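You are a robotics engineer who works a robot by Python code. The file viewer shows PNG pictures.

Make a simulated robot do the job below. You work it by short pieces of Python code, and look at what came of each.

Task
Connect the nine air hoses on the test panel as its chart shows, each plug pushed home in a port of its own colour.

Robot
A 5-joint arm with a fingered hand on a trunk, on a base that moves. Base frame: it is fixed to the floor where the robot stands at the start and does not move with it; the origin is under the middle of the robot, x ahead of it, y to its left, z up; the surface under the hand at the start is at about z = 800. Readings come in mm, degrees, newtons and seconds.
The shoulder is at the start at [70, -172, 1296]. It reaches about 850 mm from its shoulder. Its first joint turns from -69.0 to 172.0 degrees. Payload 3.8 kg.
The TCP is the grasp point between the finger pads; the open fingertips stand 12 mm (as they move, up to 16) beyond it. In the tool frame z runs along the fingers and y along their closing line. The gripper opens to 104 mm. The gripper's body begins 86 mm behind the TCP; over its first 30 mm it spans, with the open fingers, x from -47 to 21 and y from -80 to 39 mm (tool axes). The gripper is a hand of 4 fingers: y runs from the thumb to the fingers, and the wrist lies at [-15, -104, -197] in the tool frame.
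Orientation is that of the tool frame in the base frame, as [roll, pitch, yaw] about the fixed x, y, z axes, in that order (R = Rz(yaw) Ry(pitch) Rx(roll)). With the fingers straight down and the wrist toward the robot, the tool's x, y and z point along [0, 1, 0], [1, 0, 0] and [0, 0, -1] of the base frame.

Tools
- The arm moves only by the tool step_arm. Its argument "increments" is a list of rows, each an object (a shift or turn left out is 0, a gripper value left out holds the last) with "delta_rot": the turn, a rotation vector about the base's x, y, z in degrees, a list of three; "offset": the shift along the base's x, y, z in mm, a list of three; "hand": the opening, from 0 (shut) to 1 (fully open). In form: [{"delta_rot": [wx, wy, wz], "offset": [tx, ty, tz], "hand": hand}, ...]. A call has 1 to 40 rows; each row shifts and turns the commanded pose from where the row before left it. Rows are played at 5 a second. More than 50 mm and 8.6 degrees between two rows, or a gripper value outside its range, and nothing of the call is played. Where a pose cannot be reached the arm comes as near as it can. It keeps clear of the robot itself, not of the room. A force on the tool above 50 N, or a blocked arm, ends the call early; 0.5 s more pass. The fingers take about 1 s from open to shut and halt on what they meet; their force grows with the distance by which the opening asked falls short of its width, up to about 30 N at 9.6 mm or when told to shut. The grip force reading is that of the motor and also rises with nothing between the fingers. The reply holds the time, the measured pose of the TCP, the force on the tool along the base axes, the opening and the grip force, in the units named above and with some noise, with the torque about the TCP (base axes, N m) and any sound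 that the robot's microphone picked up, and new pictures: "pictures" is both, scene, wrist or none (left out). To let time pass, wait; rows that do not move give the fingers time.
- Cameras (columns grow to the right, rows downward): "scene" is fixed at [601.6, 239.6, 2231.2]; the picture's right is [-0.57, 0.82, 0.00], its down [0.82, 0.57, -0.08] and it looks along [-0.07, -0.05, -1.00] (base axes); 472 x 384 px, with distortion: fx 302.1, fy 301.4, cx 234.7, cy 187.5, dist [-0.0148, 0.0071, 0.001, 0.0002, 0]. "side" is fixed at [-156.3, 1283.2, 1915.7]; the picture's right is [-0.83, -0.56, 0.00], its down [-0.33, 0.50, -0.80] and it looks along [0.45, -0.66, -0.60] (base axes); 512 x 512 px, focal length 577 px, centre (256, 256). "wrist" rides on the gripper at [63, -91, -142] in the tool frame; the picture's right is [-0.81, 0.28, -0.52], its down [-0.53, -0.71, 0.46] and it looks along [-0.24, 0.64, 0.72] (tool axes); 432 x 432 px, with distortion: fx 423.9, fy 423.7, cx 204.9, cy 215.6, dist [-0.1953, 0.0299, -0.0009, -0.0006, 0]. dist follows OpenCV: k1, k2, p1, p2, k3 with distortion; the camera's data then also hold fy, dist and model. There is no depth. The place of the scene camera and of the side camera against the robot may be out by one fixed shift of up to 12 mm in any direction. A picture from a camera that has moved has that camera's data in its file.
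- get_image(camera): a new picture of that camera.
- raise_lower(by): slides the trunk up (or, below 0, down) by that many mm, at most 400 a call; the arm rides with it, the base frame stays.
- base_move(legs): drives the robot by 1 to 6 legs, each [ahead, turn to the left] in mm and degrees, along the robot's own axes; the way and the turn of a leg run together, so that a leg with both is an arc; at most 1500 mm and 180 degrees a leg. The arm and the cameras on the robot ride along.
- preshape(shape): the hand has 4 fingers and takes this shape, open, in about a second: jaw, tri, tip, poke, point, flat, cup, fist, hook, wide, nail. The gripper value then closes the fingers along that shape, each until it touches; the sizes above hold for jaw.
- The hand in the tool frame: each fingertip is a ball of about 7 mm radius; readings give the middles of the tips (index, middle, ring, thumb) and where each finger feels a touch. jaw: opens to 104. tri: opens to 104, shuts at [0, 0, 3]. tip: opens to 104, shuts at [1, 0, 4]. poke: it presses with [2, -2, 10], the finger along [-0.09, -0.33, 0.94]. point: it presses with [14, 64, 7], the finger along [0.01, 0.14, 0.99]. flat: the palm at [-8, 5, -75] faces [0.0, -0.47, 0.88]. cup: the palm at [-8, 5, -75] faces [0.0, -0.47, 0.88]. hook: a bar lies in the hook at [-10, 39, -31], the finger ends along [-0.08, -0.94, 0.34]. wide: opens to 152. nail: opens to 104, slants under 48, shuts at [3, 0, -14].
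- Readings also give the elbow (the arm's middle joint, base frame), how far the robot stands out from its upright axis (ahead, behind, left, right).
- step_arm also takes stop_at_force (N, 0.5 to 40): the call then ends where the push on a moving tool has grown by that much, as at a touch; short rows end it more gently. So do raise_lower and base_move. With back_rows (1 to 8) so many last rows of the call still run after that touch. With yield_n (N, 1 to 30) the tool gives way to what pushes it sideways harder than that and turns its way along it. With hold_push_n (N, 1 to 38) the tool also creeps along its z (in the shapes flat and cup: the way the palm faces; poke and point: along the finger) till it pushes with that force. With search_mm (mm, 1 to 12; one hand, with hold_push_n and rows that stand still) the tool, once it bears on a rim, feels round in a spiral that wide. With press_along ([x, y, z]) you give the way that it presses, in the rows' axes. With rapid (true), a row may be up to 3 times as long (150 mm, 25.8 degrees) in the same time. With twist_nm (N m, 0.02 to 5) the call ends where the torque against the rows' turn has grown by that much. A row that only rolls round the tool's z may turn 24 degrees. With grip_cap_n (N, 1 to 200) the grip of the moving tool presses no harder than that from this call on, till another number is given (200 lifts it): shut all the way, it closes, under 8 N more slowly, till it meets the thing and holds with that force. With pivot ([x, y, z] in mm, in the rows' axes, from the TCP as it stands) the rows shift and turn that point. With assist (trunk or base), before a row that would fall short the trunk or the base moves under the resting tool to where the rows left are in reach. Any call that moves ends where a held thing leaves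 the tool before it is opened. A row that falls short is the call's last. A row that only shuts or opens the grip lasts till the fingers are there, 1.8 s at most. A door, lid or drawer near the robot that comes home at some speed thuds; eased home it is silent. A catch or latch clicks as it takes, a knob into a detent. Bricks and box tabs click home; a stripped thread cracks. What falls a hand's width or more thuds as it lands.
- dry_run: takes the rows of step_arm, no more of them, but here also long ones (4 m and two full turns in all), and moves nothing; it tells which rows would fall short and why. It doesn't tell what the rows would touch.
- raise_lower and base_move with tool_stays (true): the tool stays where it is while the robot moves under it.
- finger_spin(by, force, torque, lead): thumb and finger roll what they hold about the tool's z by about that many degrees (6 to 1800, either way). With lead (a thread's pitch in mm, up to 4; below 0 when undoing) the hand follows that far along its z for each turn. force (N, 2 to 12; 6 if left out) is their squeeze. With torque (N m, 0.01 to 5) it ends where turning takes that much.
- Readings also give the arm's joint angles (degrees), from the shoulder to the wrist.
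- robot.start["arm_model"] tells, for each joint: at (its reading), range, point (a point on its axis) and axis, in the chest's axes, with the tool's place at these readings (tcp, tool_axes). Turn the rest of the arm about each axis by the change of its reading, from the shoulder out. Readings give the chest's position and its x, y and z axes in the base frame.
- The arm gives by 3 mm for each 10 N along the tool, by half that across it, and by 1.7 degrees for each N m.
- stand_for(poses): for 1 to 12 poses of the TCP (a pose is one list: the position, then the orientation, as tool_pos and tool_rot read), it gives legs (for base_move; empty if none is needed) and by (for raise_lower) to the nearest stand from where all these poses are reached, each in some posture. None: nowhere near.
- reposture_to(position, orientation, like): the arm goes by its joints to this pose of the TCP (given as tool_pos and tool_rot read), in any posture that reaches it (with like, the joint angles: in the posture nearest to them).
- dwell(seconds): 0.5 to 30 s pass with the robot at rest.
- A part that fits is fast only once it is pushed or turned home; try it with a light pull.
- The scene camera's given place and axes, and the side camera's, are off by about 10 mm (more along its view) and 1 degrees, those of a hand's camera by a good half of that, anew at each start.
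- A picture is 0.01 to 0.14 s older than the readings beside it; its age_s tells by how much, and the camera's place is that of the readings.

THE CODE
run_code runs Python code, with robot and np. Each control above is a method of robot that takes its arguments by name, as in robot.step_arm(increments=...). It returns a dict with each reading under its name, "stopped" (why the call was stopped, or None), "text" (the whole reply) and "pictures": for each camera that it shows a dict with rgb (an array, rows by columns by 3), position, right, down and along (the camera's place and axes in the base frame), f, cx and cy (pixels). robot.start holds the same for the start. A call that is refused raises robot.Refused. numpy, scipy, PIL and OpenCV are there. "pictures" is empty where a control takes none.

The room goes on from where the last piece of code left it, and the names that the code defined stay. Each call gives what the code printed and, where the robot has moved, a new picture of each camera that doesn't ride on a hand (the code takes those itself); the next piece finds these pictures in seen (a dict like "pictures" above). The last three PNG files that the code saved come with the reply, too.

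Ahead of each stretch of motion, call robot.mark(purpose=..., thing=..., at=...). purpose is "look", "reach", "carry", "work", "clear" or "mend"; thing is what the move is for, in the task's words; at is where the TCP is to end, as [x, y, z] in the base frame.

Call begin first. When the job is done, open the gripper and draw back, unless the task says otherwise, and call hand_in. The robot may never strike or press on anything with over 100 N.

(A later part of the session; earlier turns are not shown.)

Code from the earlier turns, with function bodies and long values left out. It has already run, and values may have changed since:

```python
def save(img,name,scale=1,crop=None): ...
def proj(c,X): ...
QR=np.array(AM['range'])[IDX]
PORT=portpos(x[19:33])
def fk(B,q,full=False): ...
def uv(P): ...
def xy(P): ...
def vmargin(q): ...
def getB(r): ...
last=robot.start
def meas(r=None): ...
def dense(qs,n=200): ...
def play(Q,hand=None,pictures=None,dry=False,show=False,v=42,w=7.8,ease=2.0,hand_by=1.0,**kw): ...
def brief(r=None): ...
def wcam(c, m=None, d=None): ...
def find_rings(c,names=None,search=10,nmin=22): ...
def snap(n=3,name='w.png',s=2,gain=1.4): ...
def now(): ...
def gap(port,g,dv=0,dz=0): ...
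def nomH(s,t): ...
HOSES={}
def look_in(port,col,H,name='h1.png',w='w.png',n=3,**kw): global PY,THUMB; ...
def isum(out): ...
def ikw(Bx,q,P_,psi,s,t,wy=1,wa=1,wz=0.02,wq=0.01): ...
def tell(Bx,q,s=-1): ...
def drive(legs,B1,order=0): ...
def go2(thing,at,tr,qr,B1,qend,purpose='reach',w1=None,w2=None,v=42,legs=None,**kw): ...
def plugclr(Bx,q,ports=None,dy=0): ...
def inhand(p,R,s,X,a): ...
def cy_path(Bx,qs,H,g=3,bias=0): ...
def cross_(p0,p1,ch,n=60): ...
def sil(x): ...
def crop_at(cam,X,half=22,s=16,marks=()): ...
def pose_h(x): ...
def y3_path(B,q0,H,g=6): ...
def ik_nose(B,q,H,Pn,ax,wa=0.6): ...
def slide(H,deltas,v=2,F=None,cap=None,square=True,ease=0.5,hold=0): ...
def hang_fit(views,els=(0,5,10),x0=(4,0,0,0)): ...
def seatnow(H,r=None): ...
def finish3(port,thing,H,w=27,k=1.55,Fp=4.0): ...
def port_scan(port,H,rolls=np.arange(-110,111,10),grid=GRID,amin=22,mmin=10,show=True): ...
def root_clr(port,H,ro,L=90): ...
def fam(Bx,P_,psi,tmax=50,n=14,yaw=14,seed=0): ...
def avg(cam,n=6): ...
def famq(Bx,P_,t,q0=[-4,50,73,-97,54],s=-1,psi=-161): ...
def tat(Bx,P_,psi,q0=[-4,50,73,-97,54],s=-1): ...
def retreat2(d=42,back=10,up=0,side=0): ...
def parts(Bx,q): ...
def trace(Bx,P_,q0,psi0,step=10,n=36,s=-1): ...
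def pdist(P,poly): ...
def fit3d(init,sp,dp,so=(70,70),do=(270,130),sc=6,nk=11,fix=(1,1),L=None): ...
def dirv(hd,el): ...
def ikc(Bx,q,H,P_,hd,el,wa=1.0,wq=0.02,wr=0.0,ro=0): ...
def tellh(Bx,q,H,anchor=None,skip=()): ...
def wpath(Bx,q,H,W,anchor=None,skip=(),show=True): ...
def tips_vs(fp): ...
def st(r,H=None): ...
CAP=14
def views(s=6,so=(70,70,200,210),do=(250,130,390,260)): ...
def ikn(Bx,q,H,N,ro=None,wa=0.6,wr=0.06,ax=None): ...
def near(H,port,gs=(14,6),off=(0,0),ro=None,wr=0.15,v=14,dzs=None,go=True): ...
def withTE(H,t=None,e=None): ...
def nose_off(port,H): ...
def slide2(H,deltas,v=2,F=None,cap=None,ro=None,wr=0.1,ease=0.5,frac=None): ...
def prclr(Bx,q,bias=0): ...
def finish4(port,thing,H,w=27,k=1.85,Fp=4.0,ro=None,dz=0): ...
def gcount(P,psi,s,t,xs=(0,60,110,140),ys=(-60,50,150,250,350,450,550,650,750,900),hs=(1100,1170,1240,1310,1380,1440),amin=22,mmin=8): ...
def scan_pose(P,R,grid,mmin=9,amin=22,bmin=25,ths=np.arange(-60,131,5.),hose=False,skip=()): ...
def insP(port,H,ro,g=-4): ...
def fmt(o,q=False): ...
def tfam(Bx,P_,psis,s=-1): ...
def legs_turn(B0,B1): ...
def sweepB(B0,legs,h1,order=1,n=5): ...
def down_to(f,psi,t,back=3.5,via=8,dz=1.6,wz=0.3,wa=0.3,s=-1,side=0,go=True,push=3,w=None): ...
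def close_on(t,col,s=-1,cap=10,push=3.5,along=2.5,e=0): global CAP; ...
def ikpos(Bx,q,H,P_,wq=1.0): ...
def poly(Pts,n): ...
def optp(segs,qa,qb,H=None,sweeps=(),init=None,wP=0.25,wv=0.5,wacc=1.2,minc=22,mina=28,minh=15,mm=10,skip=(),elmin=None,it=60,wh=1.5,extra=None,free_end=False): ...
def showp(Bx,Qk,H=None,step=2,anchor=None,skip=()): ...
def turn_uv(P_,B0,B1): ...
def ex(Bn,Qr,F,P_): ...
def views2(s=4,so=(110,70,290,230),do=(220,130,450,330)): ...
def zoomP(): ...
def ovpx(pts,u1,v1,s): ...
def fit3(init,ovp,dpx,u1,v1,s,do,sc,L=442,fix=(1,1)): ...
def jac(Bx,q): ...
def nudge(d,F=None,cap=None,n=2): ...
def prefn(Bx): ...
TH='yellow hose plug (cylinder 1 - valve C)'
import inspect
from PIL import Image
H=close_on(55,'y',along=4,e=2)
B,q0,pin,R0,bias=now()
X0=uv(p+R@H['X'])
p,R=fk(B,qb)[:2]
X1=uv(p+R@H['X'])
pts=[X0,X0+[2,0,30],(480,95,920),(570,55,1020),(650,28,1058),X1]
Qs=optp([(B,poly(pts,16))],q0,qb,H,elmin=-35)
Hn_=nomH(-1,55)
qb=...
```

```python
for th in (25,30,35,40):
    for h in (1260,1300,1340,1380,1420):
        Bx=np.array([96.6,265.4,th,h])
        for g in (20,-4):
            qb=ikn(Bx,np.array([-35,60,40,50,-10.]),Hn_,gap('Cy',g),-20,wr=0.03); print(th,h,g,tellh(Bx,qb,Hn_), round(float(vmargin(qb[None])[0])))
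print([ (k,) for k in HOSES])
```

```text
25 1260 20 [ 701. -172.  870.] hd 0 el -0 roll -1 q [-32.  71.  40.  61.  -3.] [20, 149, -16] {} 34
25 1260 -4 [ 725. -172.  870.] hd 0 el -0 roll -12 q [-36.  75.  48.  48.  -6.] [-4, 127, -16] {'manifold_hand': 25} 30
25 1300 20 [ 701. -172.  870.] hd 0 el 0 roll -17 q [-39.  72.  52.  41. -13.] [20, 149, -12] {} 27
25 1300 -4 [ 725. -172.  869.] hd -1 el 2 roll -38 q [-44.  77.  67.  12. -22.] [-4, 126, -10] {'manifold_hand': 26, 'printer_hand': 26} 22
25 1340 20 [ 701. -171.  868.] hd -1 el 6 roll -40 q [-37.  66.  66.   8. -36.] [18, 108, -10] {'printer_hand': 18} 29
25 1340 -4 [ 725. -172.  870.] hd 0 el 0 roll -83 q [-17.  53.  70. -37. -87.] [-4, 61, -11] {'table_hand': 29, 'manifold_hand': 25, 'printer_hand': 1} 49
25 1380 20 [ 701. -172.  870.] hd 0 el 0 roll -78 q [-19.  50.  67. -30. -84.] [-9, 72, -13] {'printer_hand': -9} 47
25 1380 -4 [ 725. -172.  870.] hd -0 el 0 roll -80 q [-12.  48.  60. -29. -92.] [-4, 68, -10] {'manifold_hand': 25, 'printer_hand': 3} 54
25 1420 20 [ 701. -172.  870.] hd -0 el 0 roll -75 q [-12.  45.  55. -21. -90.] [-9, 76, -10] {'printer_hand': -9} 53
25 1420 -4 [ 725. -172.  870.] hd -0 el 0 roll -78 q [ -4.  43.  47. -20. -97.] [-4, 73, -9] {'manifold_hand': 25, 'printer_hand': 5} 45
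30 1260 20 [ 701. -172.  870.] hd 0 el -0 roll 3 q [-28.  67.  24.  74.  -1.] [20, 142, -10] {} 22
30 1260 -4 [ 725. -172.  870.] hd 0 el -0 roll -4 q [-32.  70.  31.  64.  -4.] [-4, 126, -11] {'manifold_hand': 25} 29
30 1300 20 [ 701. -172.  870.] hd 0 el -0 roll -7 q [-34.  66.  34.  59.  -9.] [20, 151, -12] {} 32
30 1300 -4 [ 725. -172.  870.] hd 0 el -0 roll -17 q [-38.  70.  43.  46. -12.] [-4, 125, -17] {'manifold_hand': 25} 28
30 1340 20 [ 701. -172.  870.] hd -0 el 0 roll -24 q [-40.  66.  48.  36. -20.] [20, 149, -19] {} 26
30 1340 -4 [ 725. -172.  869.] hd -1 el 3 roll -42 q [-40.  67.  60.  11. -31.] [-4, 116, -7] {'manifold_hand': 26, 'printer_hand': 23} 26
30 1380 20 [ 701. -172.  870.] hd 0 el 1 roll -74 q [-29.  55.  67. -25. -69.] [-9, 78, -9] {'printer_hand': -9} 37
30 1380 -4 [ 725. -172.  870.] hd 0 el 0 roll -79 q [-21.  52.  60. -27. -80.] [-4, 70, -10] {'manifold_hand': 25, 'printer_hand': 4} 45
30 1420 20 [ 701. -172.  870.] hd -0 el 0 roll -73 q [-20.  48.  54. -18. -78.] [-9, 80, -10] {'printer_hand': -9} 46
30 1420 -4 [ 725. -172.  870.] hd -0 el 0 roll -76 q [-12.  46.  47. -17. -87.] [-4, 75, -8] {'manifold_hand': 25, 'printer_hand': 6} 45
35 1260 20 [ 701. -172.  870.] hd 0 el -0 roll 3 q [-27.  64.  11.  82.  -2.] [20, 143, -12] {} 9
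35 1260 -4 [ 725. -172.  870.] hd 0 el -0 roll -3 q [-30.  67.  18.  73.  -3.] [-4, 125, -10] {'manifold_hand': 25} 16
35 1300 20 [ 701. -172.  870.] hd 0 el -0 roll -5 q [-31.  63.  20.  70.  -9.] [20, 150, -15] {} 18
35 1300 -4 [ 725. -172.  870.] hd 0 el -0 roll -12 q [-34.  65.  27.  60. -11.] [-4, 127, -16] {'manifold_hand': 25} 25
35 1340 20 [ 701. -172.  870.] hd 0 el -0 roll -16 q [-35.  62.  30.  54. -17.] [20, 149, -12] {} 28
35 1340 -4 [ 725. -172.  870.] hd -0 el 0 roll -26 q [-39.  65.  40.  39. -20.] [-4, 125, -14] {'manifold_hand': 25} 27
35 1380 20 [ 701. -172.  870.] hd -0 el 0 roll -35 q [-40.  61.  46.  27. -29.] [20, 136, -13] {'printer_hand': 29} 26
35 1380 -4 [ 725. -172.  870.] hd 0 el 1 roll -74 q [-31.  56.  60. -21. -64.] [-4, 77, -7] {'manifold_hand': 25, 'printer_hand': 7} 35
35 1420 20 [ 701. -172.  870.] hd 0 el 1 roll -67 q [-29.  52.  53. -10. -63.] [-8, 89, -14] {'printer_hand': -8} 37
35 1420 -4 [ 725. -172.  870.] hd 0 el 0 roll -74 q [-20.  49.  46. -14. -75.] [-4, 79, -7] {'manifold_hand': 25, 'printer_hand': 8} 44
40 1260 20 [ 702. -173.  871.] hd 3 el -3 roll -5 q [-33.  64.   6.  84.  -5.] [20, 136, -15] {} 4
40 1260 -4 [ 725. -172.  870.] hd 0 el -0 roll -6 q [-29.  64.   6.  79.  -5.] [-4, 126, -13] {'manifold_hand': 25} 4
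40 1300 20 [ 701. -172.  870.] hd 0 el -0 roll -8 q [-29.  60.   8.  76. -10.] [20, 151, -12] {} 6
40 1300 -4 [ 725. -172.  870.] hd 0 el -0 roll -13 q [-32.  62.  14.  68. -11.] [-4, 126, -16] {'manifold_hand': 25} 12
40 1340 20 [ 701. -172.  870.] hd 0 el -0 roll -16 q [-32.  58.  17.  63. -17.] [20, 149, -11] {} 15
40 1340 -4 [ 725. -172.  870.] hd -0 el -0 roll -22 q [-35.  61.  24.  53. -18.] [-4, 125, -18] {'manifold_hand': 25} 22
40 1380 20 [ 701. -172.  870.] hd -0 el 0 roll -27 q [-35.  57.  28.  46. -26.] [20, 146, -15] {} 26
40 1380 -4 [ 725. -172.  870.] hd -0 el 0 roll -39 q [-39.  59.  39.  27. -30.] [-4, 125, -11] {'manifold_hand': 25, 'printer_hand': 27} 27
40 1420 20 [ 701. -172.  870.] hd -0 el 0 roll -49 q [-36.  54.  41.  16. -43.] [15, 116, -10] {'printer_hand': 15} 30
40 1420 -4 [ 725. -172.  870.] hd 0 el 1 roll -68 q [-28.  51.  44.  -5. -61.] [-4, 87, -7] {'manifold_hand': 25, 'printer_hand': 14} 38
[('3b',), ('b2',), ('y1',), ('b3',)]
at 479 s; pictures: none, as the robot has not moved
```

```python
B0=B.copy(); B1=np.array([96.6,265.4,39,1469.3])
legs=legs_turn(B0,B1); print(legs)
sw=sweepB(B0,legs,B1[3]); print(np.round(sw[-1],1))
qb=ikn(B1,np.array([-44,64,96,-78,-58.]),H,gap('1y',24),-75,wr=0.03); print(tellh(B1,qb,H))
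p,R=fk(B1,qb)[:2]; X1=uv(p+R@H['X'])
Pm=np.array([520,150,960.]); Pm2=turn_uv(Pm,B0,B1); print(Pm2)
qs1=wpath(B0,q0,H,[((450,122,840),208,0,0,0.3,0),((480,135,900),225,5,-10,0.2,0),(Pm,255,10,-20,0.2,0)],anchor=(450,158,807))
qs2=wpath(B1,qs1[-1],H,[((560,45,1020),290,10,-30,0.2,0),((630,28,1052),330,5,-60,0.2,0)],anchor=(450,158,807))
s1=poly([X0,X0+[4,2,33],(480,135,900),Pm],8); s2=poly([Pm2,(560,45,1020),(630,28,1052),X1],10)
Qs=optp([(B0,s1),(B1,s2)],q0,qb,H,[sw])
showp(B0,Qs[0],H,step=1,anchor=(450,158,807)); showp(B1,Qs[1],H,step=1,anchor=(450,158,807))
```

```text
[[0.0, 1.0], [0.0, -12.013963424774794]]
[  96.6  265.4   39.  1469.3]
[ 697.   21. 1063.] hd -0 el -0 roll -76 q [-51.  75. 109. -64. -37.] [24, 183, 48] {}
[488.1   66.31 960.  ]
[450. 122. 840.] hd -152 el 2 roll -1 q [   3.   24.   41. -108.   82.] [32, 105, 85] {} L 46 bend 98 az 133
[480. 135. 900.] hd -137 el 21 roll -30 q [  16.   27.   24. -108.   40.] [71, 122, 81] {} L 96 bend 88 az 80
[520. 150. 960.] hd -103 el 15 roll -73 q [  29.   29.    9. -106.  -16.] [101, 109, 85] {} L 166 bend 88 az 28
[ 561.   44. 1018.] hd -108 el 2 roll -81 q [  37.   37.    9. -108.  -38.] [5, -40, 34] {'plate_arm': 28, 'air_hand': 18, 'air_arm': -42, 'gauge_hand': 5, 'gauge_arm': -33} L 258 bend 77 az 27
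[ 630.   28. 1052.] hd -91 el -22 roll -61 q [  42.   41.   12. -108.  -74.] [-8, -7, 47] {'back_arm': 3, 'plate_arm': -9, 'air_hand': -8, 'air_arm': 20, 'gauge_hand': -4} L 329 bend 90 az 12
cost 11270
   [446. 119. 807.] hd -154 el -4 roll -0 q [  5.  22.  32. -98.  88.] [-1, 86, 85] {'table_hand': 12} L 33 bend 96 az 178
   [449. 120. 828.] hd -149 el 3 roll -7 q [   4.   23.   38. -103.   76.] [18, 98, 82] {'table_hand': 27} L 38 bend 94 az 141
   [459. 121. 843.] hd -142 el 6 roll -15 q [   2.   24.   44. -105.   65.] [30, 113, 79] {} L 49 bend 95 az 120
   [475. 125. 854.] hd -133 el 7 roll -23 q [   0.   25.   50. -106.   54.] [39, 129, 82] {} L 62 bend 100 az 108
   [492. 133. 866.] hd -124 el 7 roll -30 q [  -1.   26.   56. -106.   43.] [48, 147, 85] {} L 79 bend 105 az 99
   [511. 137. 878.] hd -115 el 6 roll -37 q [  -1.   28.   59. -105.   33.] [59, 154, 85] {} L 99 bend 104 az 94
   [537. 103. 892.] hd -107 el 8 roll -42 q [  -2.   31.   59. -102.   22.] [53, 126, 55] {} L 129 bend 83 az 99
   [582. -24. 934.] hd -97 el 17 roll -43 q [ -9.  40.  53. -95.  10.] [23, 53, 8] {'printer_hand': 23} L 241 bend 45 az 111
   [ 516. -117.  934.] hd -108 el 17 roll -43 q [ -9.  40.  53. -95.  10.] [23, 86, 18] {'printer_hand': 23} L 289 bend 33 az 118
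   [506. -60. 952.] hd -101 el 14 roll -44 q [ -17.   39.   76. -105.   11.] [44, 115, 12] {} L 247 bend 33 az 94
   [536.  19. 975.] hd -89 el 2 roll -41 q [ -20.   40.   97. -106.   11.] [79, 150, 38] {} L 220 bend 56 az 78
   [ 554.   44. 1003.] hd -75 el -2 roll -39 q [ -25.   44.  110. -102.    7.] [110, 190, 59] {} L 238 bend 64 az 72
   [ 572.   43. 1023.] hd -62 el -1 roll -40 q [-31.  49. 116. -96.   2.] [112, 211, 68] {} L 261 bend 60 az 65
   [ 594.   36. 1037.] hd -48 el 1 roll -45 q [-36.  55. 118. -89.  -5.] [106, 218, 67] {} L 283 bend 54 az 53
   [ 618.   30. 1047.] hd -35 el 3 roll -51 q [-41.  61. 117. -83. -13.] [97, 216, 62] {} L 304 bend 49 az 37
   [ 644.   26. 1054.] hd -22 el 3 roll -59 q [-45.  66. 115. -76. -21.] [78, 208, 56] {} L 324 bend 48 az 19
   [ 671.   23. 1059.] hd -11 el 2 roll -67 q [-48.  71. 113. -70. -29.] [51, 197, 51] {} L 345 bend 49 az 2
   [ 697.   21. 1063.] hd -0 el -0 roll -76 q [-51.  75. 109. -64. -37.] [24, 183, 48] {} L 366 bend 53 az -14
at 479 s; pictures: none, as the robot has not moved
```

```python
K1=np.array([q0,[5,23.5,36,-103,80],[4,26,50,-107,60],[1,31,72,-107,36],[-4,37,92,-106,20]],float)
K2=np.array([K1[-1],[-18,46,108,-98,4],[-34,58,115,-83,-14],[-45,68,113,-70,-29],qb],float)
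Q1=dense(list(K1),200); Q2=dense(list(K2),200)
for q in Q1[::22]: print(tellh(B0,q,H,anchor=(450,158,807)),round(float(vmargin(q[None])[0])))
print()
for q in list(Q2[::22]): print(tellh(B1,q,H,anchor=(450,158,807)),round(float(vmargin(q[None])[0])))
```

```text
[446. 119. 807.] hd -154 el -4 roll -0 q [  5.  22.  32. -98.  88.] [-1, 86, 85] {'table_hand': 12} L 33 bend 96 az 178 17
[455. 122. 828.] hd -151 el 1 roll -4 q [   5.   24.   36. -103.   80.] [19, 99, 82] {'table_hand': 29} L 41 bend 105 az 144 12
[473. 135. 844.] hd -146 el 3 roll -10 q [   5.   25.   42. -106.   71.] [33, 119, 85] {} L 57 bend 120 az 119 9
[497. 153. 859.] hd -139 el 3 roll -17 q [   4.   26.   49. -107.   61.] [46, 143, 85] {} L 83 bend 130 az 104 8
[523. 167. 873.] hd -130 el 0 roll -23 q [   3.   27.   56. -107.   53.] [59, 158, 85] {} L 114 bend 133 az 101 8
[549. 180. 892.] hd -122 el -3 roll -27 q [   2.   29.   63. -107.   45.] [76, 163, 85] {} L 147 bend 132 az 102 8
[573. 191. 912.] hd -113 el -5 roll -29 q [   1.   31.   71. -107.   37.] [93, 168, 85] {} L 179 bend 129 az 104 8
[593. 200. 935.] hd -105 el -8 roll -30 q [  -0.   33.   78. -107.   31.] [89, 176, 85] {} L 209 bend 125 az 106 8
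[611. 207. 958.] hd -97 el -9 roll -30 q [  -2.   35.   85. -107.   25.] [85, 182, 85] {} L 236 bend 119 az 107 8
[625. 213. 981.] hd -89 el -10 roll -29 q [  -4.   37.   92. -106.   20.] [83, 191, 85] {} L 262 bend 113 az 107 9

[604. 108. 982.] hd -99 el -10 roll -29 q [  -4.   37.   92. -106.   20.] [45, 130, 67] {} L 240 bend 97 az 103 9
[ 610.   97. 1001.] hd -88 el -8 roll -29 q [  -9.   40.   99. -104.   14.] [48, 149, 65] {} L 256 bend 87 az 99 11
[ 615.   85. 1017.] hd -77 el -6 roll -31 q [ -15.   44.  105. -100.    8.] [54, 165, 65] {} L 271 bend 77 az 93 15
[ 621.   71. 1030.] hd -66 el -3 roll -34 q [-20.  48. 109. -96.   2.] [60, 177, 64] {} L 284 bend 66 az 85 19
[ 628.   61. 1041.] hd -54 el 0 roll -38 q [-26.  52. 113. -91.  -5.] [65, 189, 67] {} L 296 bend 57 az 74 24
[ 637.   55. 1048.] hd -42 el 2 roll -44 q [-32.  56. 115. -85. -11.] [68, 198, 67] {} L 306 bend 51 az 59 29
[ 648.   46. 1051.] hd -30 el 3 roll -51 q [-37.  61. 115. -79. -18.] [68, 200, 60] {} L 317 bend 47 az 41 29
[ 660.   38. 1052.] hd -19 el 2 roll -59 q [-42.  65. 114. -73. -25.] [62, 199, 53] {} L 327 bend 47 az 20 24
[ 675.   32. 1055.] hd -9 el 1 roll -67 q [-47.  70. 112. -68. -32.] [47, 194, 48] {} L 342 bend 50 az 2 19
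[ 696.   21. 1062.] hd -1 el -0 roll -75 q [-50.  75. 109. -64. -37.] [25, 183, 47] {} L 365 bend 53 az -14 16
at 479 s; pictures: none, as the robot has not moved
```

```python
K1=np.array([q0,[4,23.5,39,-104,81],[-2,26,58,-107,61],[-9,31,80,-106,38],[-15,37,98,-103,20]],float)
K2=np.array([K1[-1],[-24,46,111,-96,4],[-36,58,116,-83,-14],[-45,68,114,-71,-28],qb],float)
Q1=dense(list(K1),200); Q2=dense(list(K2),200)
for q in list(Q1[::25])+[Q1[-1]]: print(tellh(B0,q,H,anchor=(450,158,807)),round(float(vmargin(q[None])[0])))
print()
for q in list(Q2[::25])+[Q2[-1]]: print(tellh(B1,q,H,anchor=(450,158,807)),round(float(vmargin(q[None])[0])))
print(CAP)
```

```text
[446. 119. 807.] hd -154 el -4 roll -0 q [  5.  22.  32. -98.  88.] [-1, 86, 85] {'table_hand': 12} L 33 bend 96 az 178 17
[457. 126. 829.] hd -151 el -0 roll -3 q [   4.   23.   39. -104.   81.] [20, 103, 85] {} L 41 bend 111 az 142 11
[472. 133. 841.] hd -145 el 1 roll -9 q [   2.   25.   47. -106.   73.] [31, 122, 85] {} L 55 bend 120 az 123 9
[485. 139. 854.] hd -136 el 1 roll -16 q [  -1.   26.   56. -107.   63.] [42, 143, 85] {} L 71 bend 120 az 111 8
[504. 145. 869.] hd -127 el -1 roll -22 q [  -4.   27.   65. -107.   54.] [55, 166, 85] {} L 93 bend 120 az 106 8
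[525. 150. 889.] hd -117 el -3 roll -27 q [  -7.   29.   74. -106.   45.] [73, 170, 85] {} L 120 bend 117 az 103 9
[544. 156. 911.] hd -106 el -5 roll -30 q [ -10.   32.   82. -106.   36.] [95, 175, 85] {} L 148 bend 112 az 101 9
[564. 162. 935.] hd -95 el -6 roll -32 q [ -12.   34.   90. -105.   28.] [102, 184, 85] {} L 177 bend 107 az 100 10
[583. 171. 960.] hd -83 el -8 roll -32 q [ -15.   37.   98. -103.   20.] [99, 197, 85] {} L 207 bend 102 az 99 12

[554.  75. 960.] hd -94 el -8 roll -32 q [ -15.   37.   98. -103.   20.] [81, 153, 44] {} L 198 bend 81 az 92 12
[573.  72. 987.] hd -81 el -7 roll -33 q [ -19.   41.  105. -100.   12.] [90, 172, 54] {} L 227 bend 76 az 88 15
[ 589.   66. 1010.] hd -69 el -4 roll -35 q [-23.  45. 111. -96.   5.] [88, 188, 61] {} L 252 bend 68 az 81 19
[ 605.   56. 1027.] hd -56 el -1 roll -39 q [-28.  50. 114. -92.  -3.] [86, 197, 63] {} L 275 bend 59 az 70 23
[ 621.   50. 1040.] hd -43 el 1 roll -45 q [-34.  55. 116. -86. -10.] [83, 205, 64] {} L 293 bend 52 az 56 28
[ 638.   44. 1049.] hd -31 el 2 roll -52 q [-38.  61. 116. -80. -18.] [77, 206, 61] {} L 310 bend 48 az 39 28
[ 656.   40. 1053.] hd -19 el 2 roll -59 q [-43.  66. 115. -74. -25.] [66, 203, 56] {} L 326 bend 48 az 20 23
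[ 675.   34. 1057.] hd -8 el 1 roll -67 q [-47.  71. 113. -68. -31.] [47, 196, 51] {} L 342 bend 50 az 2 19
[ 697.   21. 1063.] hd -0 el -0 roll -76 q [-51.  75. 109. -64. -37.] [24, 183, 48] {} L 366 bend 53 az -14 15
14
at 479 s; pictures: none, as the robot has not moved
```

```python
p,R=fk(B1,qb)[:2]
robot.mark(purpose='carry',thing=TH,at=[float(v) for v in (p+xy([28,0,0])).round(0)])
r=play(Q1,v=34,grip_cap_n=CAP); brief(); st(r,H)
if last['gripper_width']>10 and not r['stopped']:
    drive([[0,-11]],B1,0); brief(); print(getB(last))
H2=look_in(None,'y',H,sx=3,st=5,se=6,dts=(0,),rng=3.6)
```

```text
t 481.8 tcp uv [581.7 178.5 962. ] B [  96.8  265.3   50.  1469.3] q [ -15.1   37.    98.1 -102.9   20. ] F uv [-0.4  0.1  0.2] w 14.6 gf 6.3 bias [-1.8  0.1 -1.2] [-0.   0.  -0.1] stopped None
t 481.8 F [-0.4, 0.1, 0.2] w 14.6 gf 6.3 tips [0.8, 11.5, 4.2] [-0.1, -12.7, 2.4] touch [[0.8, 7.0, 4.2], None, None, [1.2, -7.3, 3.2]] z 960.2 [0.8 1.1]
landed [  97.3  265.9   39.  1469.3] wanted [  96.6  265.4   39.  1469.3]
t 483.3 tcp uv [554.3  82.3 961.6] B [  97.3  265.9   39.  1469.3] q [ -15.    36.9   97.9 -102.9   20. ] F uv [ 0.4  0.4 -0.4] w 14.6 gf 6.1 bias [-1.7 -0.4 -0.9] [-0.1  0.1 -0. ] stopped None
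[  97.3   265.9    38.99 1469.3 ]
in hand [-1.95 -0.25  7.91 53.51  0.16] sd [0.41 0.53 0.92 0.59 1.26] 66 66 0.32
rings {'Ab': ([0.8, 1.4], 11.91, 45)}
plug centre from the tips middle: along 5.1, outward 0.9; tips apart 24.3 w 14.6 gf 6.1 [[1.1, 6.2, 4.3], None, None, [1.4, -6.9, 3.1]]
   e from the tips -2.2
at 484 s; pictures: scene, side, w.png, h1.png
```

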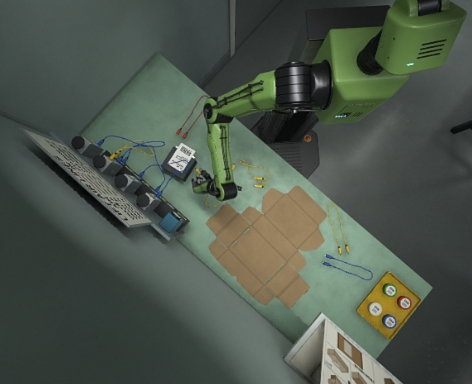

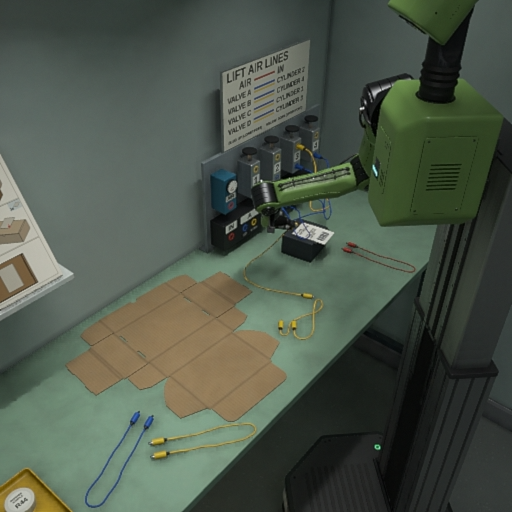

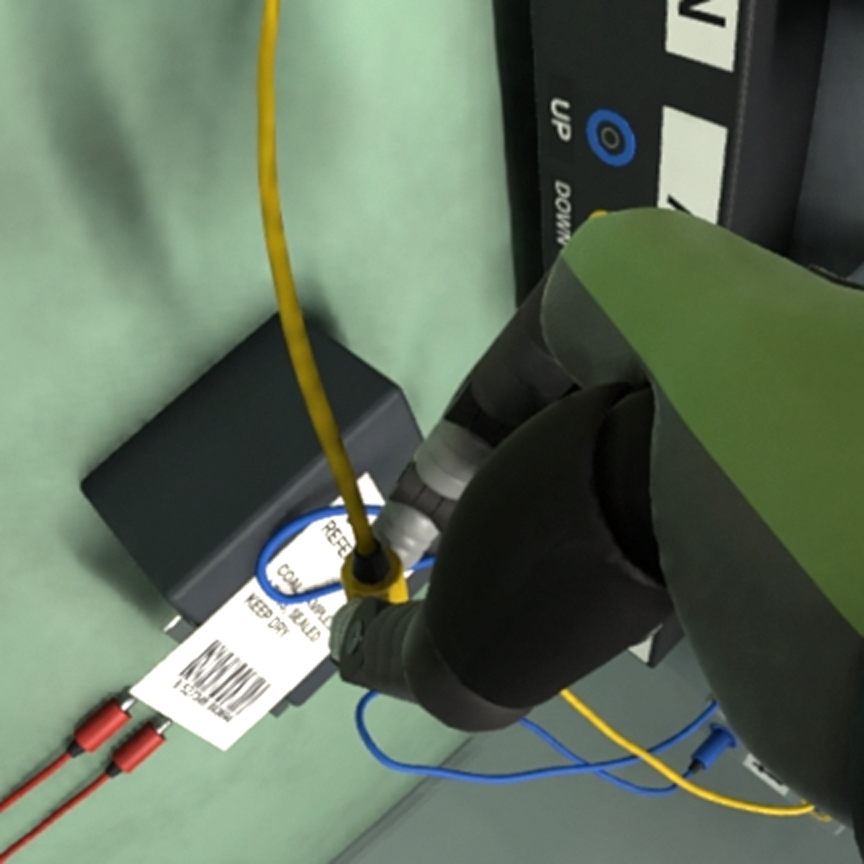

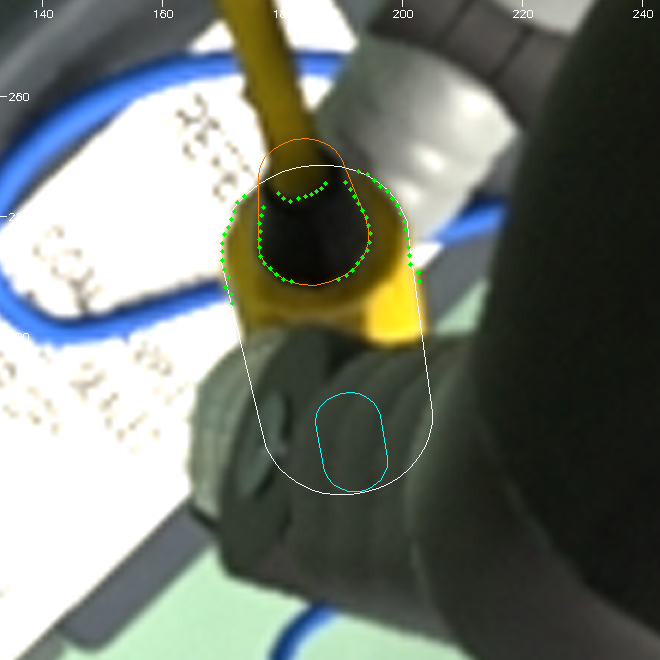

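```python
H=H2; B,q0,pin,R0,bias=now()
qb=ikn(B,qb,H,gap('1y',24,0,1.5)-bias,-75,wr=0.03); print(tellh(B,qb,H))
K2=np.array([q0,[-24,46,111,-96,4],[-35,57,116,-83,-15],qb+[5,-7,4,-7,9],qb],float); Q2=dense(list(K2),200)
for q in list(Q2[::33])+[Q2[-1]]: print(tellh(B,q,H,anchor=(450,158,807)),round(float(vmargin(q[None])[0])))
```

```text
[ 698.   21. 1065.] hd 0 el 0 roll -86 q [-35.  61. 106. -77. -63.] [23, 164, 48] {}
[554.  76. 960.] hd -94 el -2 roll -32 q [ -15.   37.   98. -103.   20.] [81, 152, 45] {} L 195 bend 76 az 93 12
[577.  71. 994.] hd -77 el -1 roll -33 q [-20.  42. 107. -99.  11.] [88, 176, 58] {} L 232 bend 68 az 86 16
[ 598.   60. 1020.] hd -61 el 3 roll -37 q [-26.  48. 112. -94.   1.] [85, 192, 63] {} L 264 bend 57 az 75 21
[ 623.   53. 1039.] hd -42 el 6 roll -43 q [-34.  56. 116. -85.  -9.] [80, 204, 64] {} L 291 bend 47 az 57 28
[ 640.   53. 1048.] hd -26 el 6 roll -57 q [-33.  56. 115. -83. -29.] [75, 199, 63] {} L 307 bend 45 az 29 29
[ 664.   46. 1050.] hd -11 el 2 roll -76 q [-30.  54. 110. -84. -55.] [58, 179, 51] {} L 326 bend 49 az -2 31
[ 697.   22. 1064.] hd -0 el 0 roll -86 q [-34.  60. 106. -78. -63.] [24, 165, 47] {} L 367 bend 52 az -24 32
[ 698.   21. 1065.] hd 0 el 0 roll -86 q [-35.  61. 106. -77. -63.] [23, 164, 48] {} L 368 bend 52 az -24 31
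at 484 s; pictures: none, as the robot has not moved
```

```python
K2=np.array([q0,[-23,45,110,-97,2],[-31,54,115,-87,-22],[-35,59,112,-80,-45],qb],float); Q2=dense(list(K2),200)
for q in list(Q2[::33])+[Q2[-1]]: print(tellh(B,q,H,anchor=(450,158,807)),round(float(vmargin(q[None])[0])))
r=play(Q2,v=34,grip_cap_n=CAP); brief(); st(r,H)
H2=look_in('1y','y',H,sx=2,st=4,se=5,dts=(0,),rng=2.4)
```

```text
[554.  76. 960.] hd -94 el -2 roll -32 q [ -15.   37.   98. -103.   20.] [81, 152, 45] {} L 195 bend 76 az 93 12
[572.  71. 989.] hd -79 el -1 roll -34 q [ -19.   41.  105. -100.   11.] [90, 172, 56] {} L 226 bend 69 az 86 15
[ 591.   63. 1013.] hd -64 el 2 roll -38 q [-24.  46. 111. -96.   0.] [88, 187, 62] {} L 254 bend 59 az 75 19
[ 614.   58. 1035.] hd -47 el 5 roll -45 q [-28.  51. 114. -91. -12.] [84, 197, 66] {} L 282 bend 50 az 59 24
[ 638.   54. 1050.] hd -29 el 7 roll -55 q [-32.  55. 115. -85. -27.] [74, 199, 65] {} L 307 bend 45 az 34 29
[ 666.   41. 1058.] hd -12 el 5 roll -70 q [-35.  59. 112. -80. -44.] [56, 188, 55] {} L 334 bend 46 az 2 31
[ 697.   22. 1065.] hd -0 el 0 roll -86 q [-35.  61. 106. -77. -63.] [24, 165, 48] {} L 367 bend 52 az -24 31
[ 698.   21. 1065.] hd 0 el 0 roll -86 q [-35.  61. 106. -77. -63.] [23, 164, 48] {} L 368 bend 52 az -24 31
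t 487.1 tcp uv [ 690.8   24.3 1063.1] B [  96.9  265.1   39.  1469.3] q [-34.3  60.4 106.1 -77.4 -63.7] F uv [0.4 0.2 0. ] w 14.6 gf 6.6 bias [-0.7 -0.  -1.5] [ 0.1  0.  -0.1] stopped None
t 487.1 F [0.4, 0.2, 0.0] w 14.6 gf 6.6 tips [0.8, 11.5, 4.2] [-0.1, -12.7, 2.4] touch [[0.6, 7.1, 4.3], None, None, [0.6, -7.3, 3.6]] z 1063.5 [0.6 0.9]
in hand [-1.72 -0.12  8.81 55.21 -0.46] sd [0.38 0.5  0.85 0.6  0.87] 63 63 0.19
rings {'Ay': ([0.0, 1.4], 12.35, 36), '2b': ([0.3, 0.5], 11.69, 48), '2y': ([0.2, 0.4], 11.75, 41)}
plug centre from the tips middle: along 5.7, outward 1.4; tips apart 24.3 w 14.6 gf 6.6 [[0.6, 7.1, 4.3], None, None, [0.6, -7.3, 3.6]]
   e from the tips -2.3
nose-port uv [-23.1  -0.9   1. ] axis off deg [-1.6  0.5]
at 487 s; pictures: scene, side, w.png, h1.png
```

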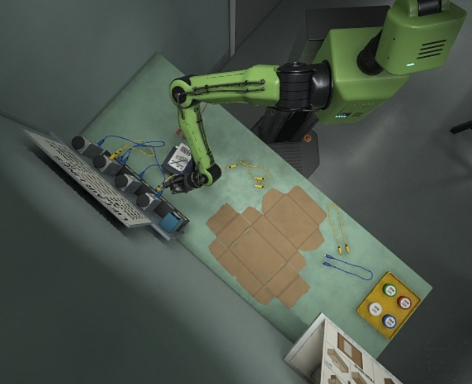

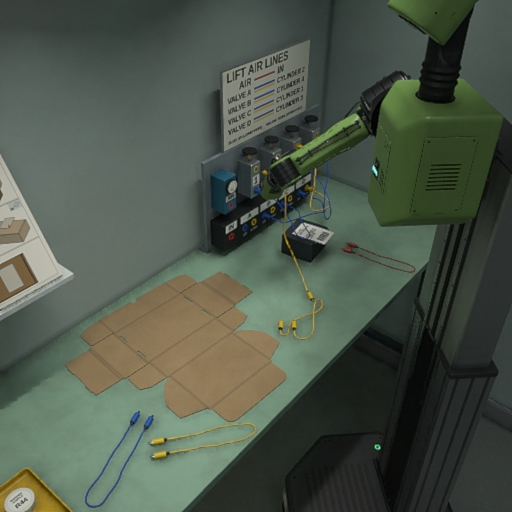

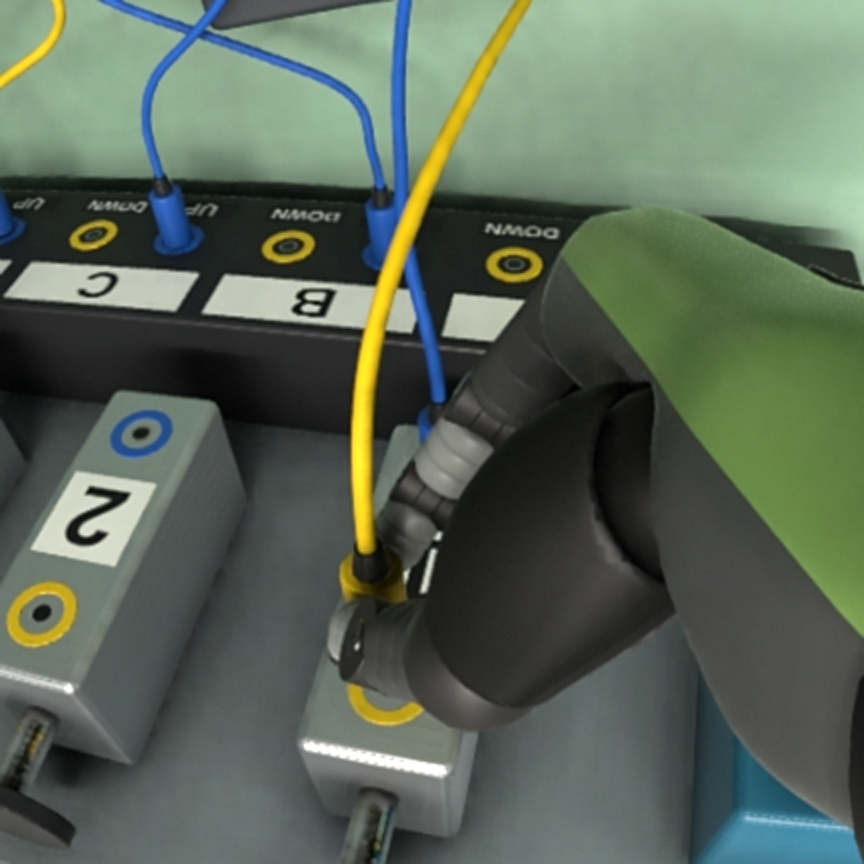

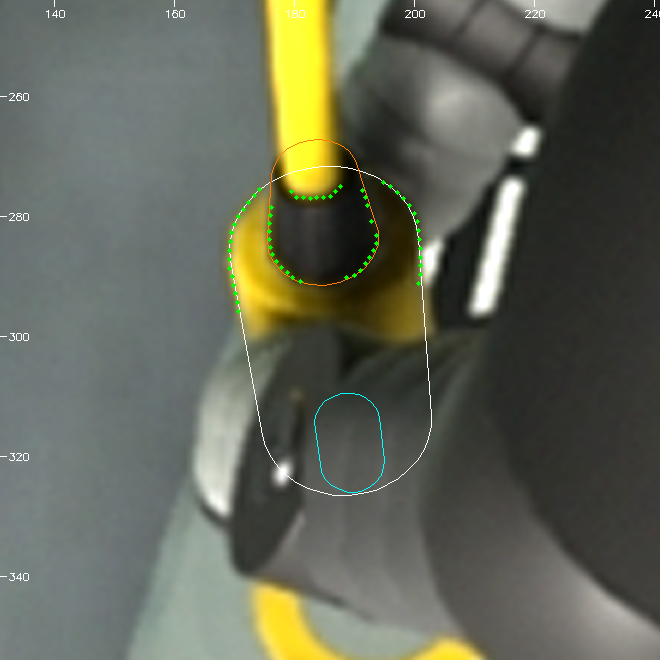

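```python
H=H2; c=snap(3,gain=1.6)
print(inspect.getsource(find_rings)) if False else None
rg=find_rings(c,['1y','2y','2b'],nmin=10); print({k:(uv(v['X']-PORT[k]).round(1).tolist(),round(float(v['rad']),2),v['n']) for k,v in rg.items()})
from PIL import ImageDraw
im=Image.fromarray(np.clip(np.array(c['rgb'],float)*1.5,0,255).astype(np.uint8)).crop((150,320,230,400)).resize((800,800),Image.BICUBIC); d=ImageDraw.Draw(im)
for rad in (11.8,7.3):
    for a in np.radians(np.arange(0,360,8)):
        px=proj(c,PORT['1y']+xy([0,rad*np.cos(a),rad*np.sin(a)])); x,y=(px[0]+.5-150)*10,(px[1]+.5-320)*10; d.ellipse([x-2,y-2,x+2,y+2],fill='red')
save(np.array(im),'z.png')
```

```text
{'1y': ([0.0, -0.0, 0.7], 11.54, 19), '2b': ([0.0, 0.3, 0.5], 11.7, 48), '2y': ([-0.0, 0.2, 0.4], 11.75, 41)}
at 487 s; pictures: w.png, z.png
```

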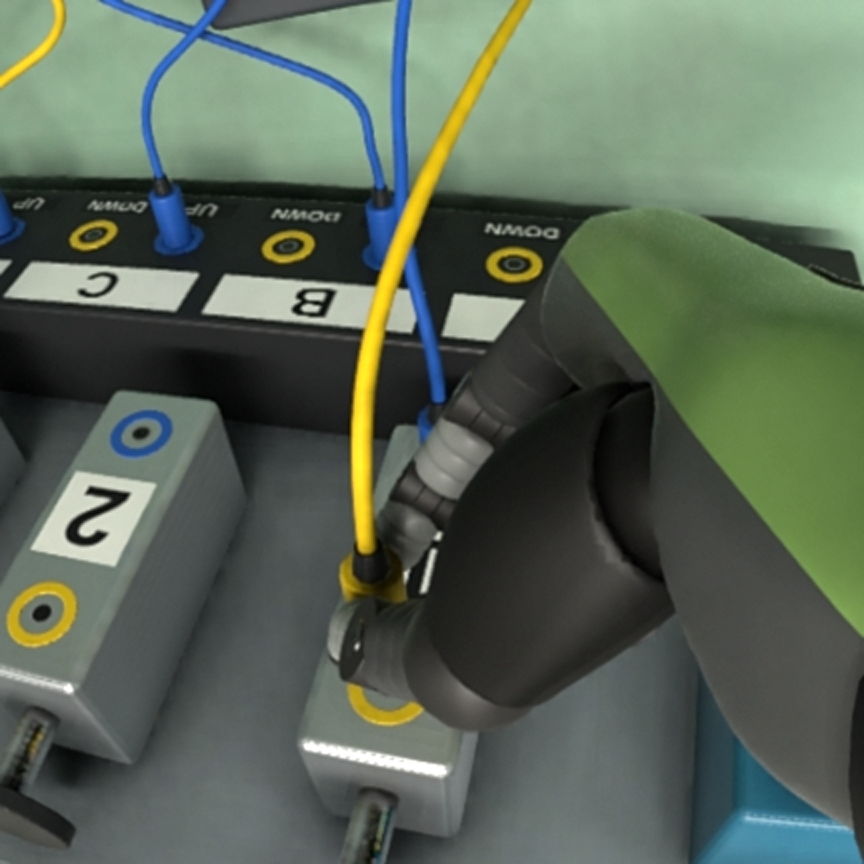

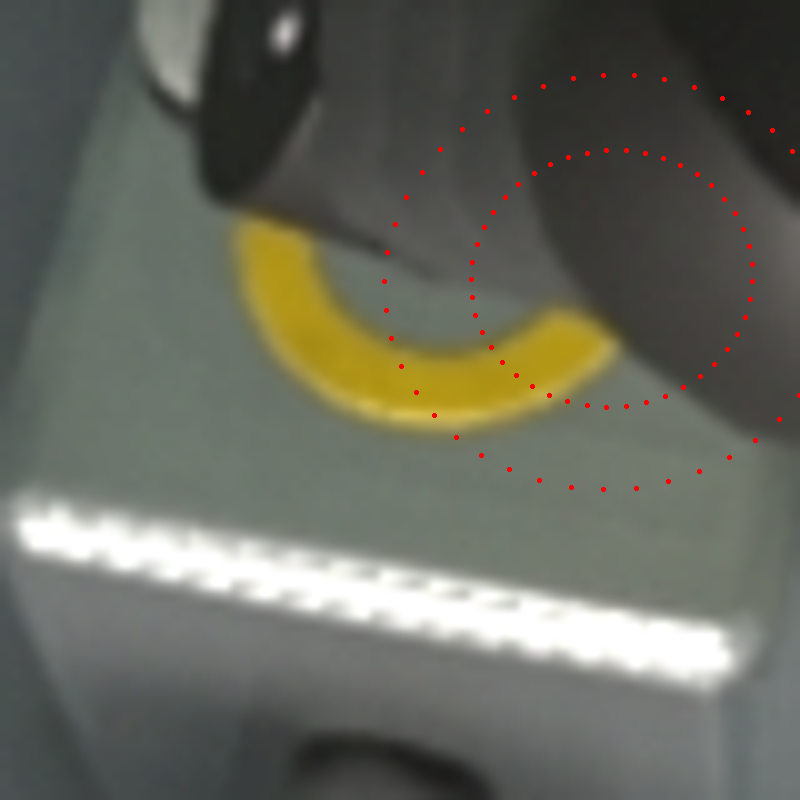

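```python
print(proj(c,PORT['2y']),proj(c,PORT['2b']),proj(c,PORT['1y']),[k for k in c.keys()])
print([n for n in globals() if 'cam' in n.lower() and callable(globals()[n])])
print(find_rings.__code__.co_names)
```

```text
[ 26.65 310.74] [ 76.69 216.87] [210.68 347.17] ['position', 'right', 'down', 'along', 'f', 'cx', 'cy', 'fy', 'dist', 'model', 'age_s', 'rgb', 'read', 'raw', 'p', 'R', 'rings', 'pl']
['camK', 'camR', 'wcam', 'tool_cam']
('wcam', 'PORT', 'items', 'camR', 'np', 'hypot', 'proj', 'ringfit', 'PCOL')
at 487 s; pictures: none, as the robot has not moved
```

```python
wc=wcam(c); print(proj(wc,PORT['2y']),proj(wc,PORT['1y']))
pp=proj(wc,PORT['1y'])
if abs(pp[0]-194)<2.5:
    robot.mark(purpose='work',thing=TH,at=[float(v) for v in (meas()[0]+xy([34,0,0])).round(0)])
    near(H,'1y',(13,6),(0.1,0.5),-85,dzs=(0.7,0),wr=0.05)
    H2=look_in('1y','y',H,sx=2,st=4,se=5,dts=(0,),rng=2.4)
```

```text
[ 20.33 305.65] [194.83 341.36]
[ 709.   21. 1065.] hd 0 el 0 roll -88 q [-33.  60. 105. -76. -66.] [13, 158, 46] {}
[ 716.   21. 1064.] hd 0 el 0 roll -88 q [-32.  60. 103. -76. -68.] [6, 151, 44] {}
t 488.0 tcp uv [ 706.5   25.1 1063.5] B [  97.   265.3   39.  1469.3] q [-32.1  59.9 103.4 -75.4 -67.4] F uv [-0.1  0.3 -1.7] w 14.6 gf 6.3 bias [-0.7 -0.  -0.8] [ 0.  0. -0.] stopped None
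t 488.0 F [-0.1, 0.3, -1.7] w 14.6 gf 6.3 tips [0.8, 11.5, 4.2] [-0.1, -12.7, 2.4] touch [[0.9, 7.3, 3.5], None, None, [1.3, -7.0, 3.2]] z 1063.6 [0.6 1. ]
in hand [-1.75  0.03  9.09 55.52 -0.76] sd [0.36 0.5  0.86 0.43 0.98] 66 66 0.22
rings {'Ay': ([0.6, 2.1], 12.35, 32), '2b': ([1.1, 1.0], 11.67, 48)}
plug centre from the tips middle: along 5.9, outward 1.5; tips apart 24.3 w 14.6 gf 6.3 [[0.9, 7.3, 3.5], None, None, [1.3, -7.0, 3.2]]
   e from the tips -2.3
nose-port uv [-7.   0.4  1. ] axis off deg [-0.4  0.4]
at 488 s; pictures: scene, side, w.png, h1.png
```

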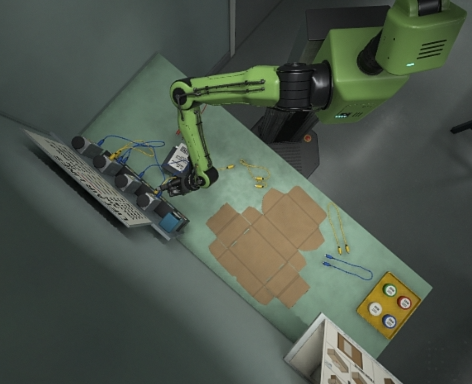

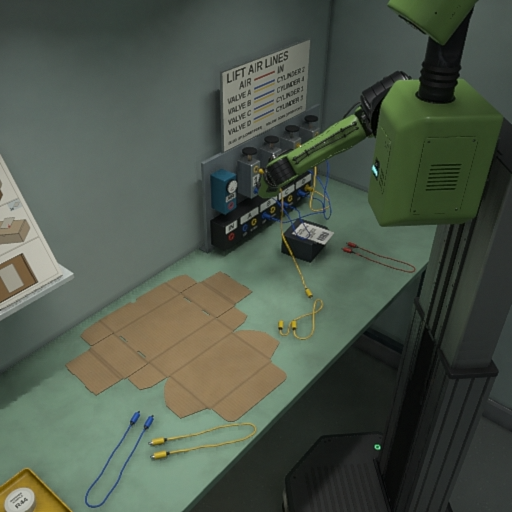

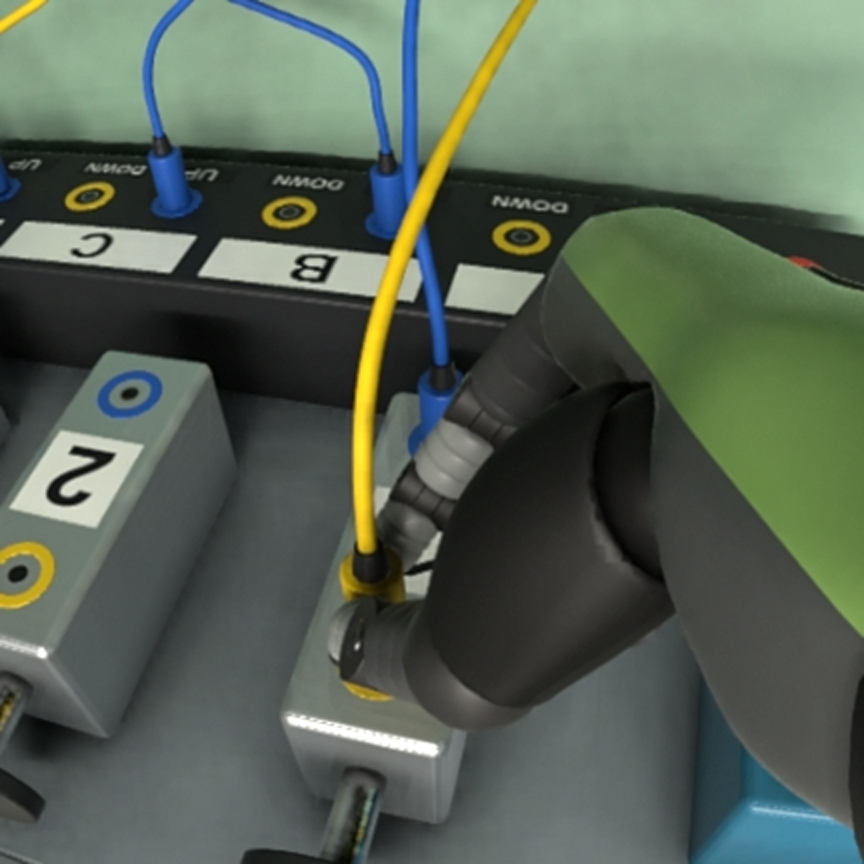

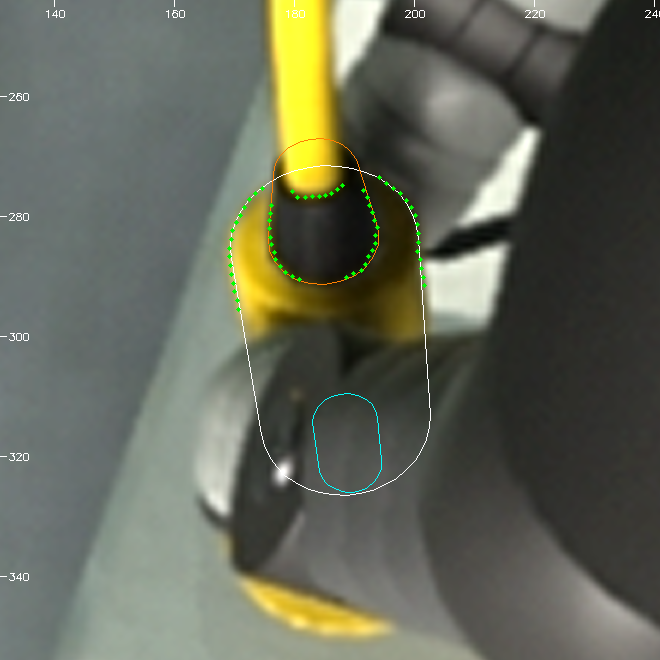

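```python
H=H2; d=nose_off('1y',H)-[0,0.8,1.1]; print(d)
r=slide2(H,[(-d[0]-3,-d[1],-d[2]),(-d[0]+5,-d[1],-d[2])],v=3,F=5,cap=14,wr=0.05)
print(nose_off('1y',H))
```

```text
[-6.01 -0.38 -0.08]
t 489.8 tcp uv [ 715.9   24.2 1063.5] B [  95.3  266.2   39.  1468.8] q [-30.1  59.2 101.3 -74.8 -70.3] F uv [-2.1  0.5 -0.2] w 14.2 gf 11.6 bias [ 0.6 -0.4 -0.3] [-0.  -0.   0.2] stopped None
   heard None
t 489.8 F [-2.0, 0.7, -0.2] w 14.2 gf 11.6 tips [1.1, 11.1, 3.2] [-0.2, -12.4, 1.4] touch [[0.9, 7.4, 4.3], None, None, [1.5, -8.0, 3.0]] z 1063.5 [1.4 0.7]
[ 3.03 -0.11  0.78]
at 490 s; pictures: scene, side
```

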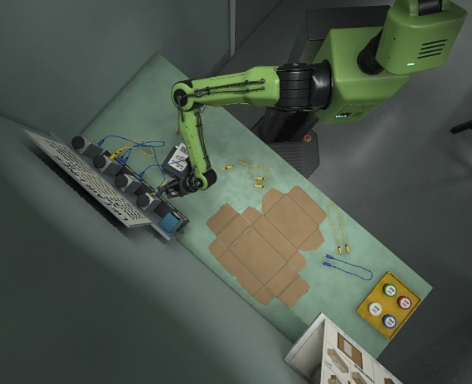

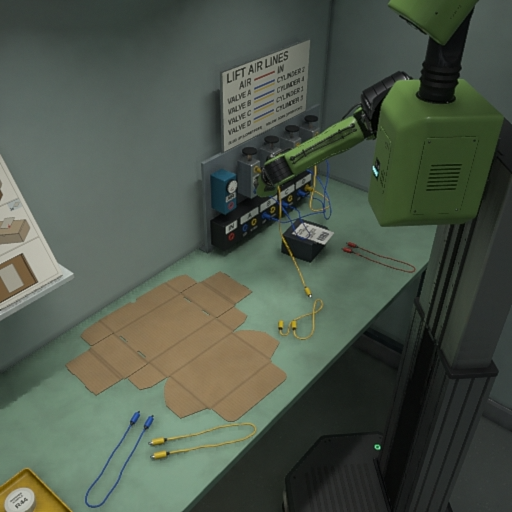

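```python
r=slide2(H,[(3,0,.3),(14,0,1.5)],v=2.4,F=17,cap=24,wr=0.1,frac=(0.3,0.6))
print(nose_off('1y',H)); c=snap(3,gain=1.5)
```

```text
t 491.5 tcp uv [ 724.5   25.2 1063.1] B [  95.   264.7   39.  1468. ] q [-27.3  58.   99.  -74.7 -73.3] F uv [-10.5   0.9  -2.3] w 10.3 gf 24.0 bias [-0.4  2.1  0.4] [ 0.  -0.1 -0. ] stopped None
   heard snap
t 491.5 F [-10.4, 1.9, -2.3] w 10.3 gf 24.0 tips [1.3, 11.9, 3.8] [0.4, -11.0, 1.9] touch [[1.0, 6.6, 4.4], None, None, [1.3, -5.8, 1.6]] z 1062.9 [0.3 1.1]
[12.04 -0.23  0.08]
at 492 s; pictures: scene, side, w.png
```

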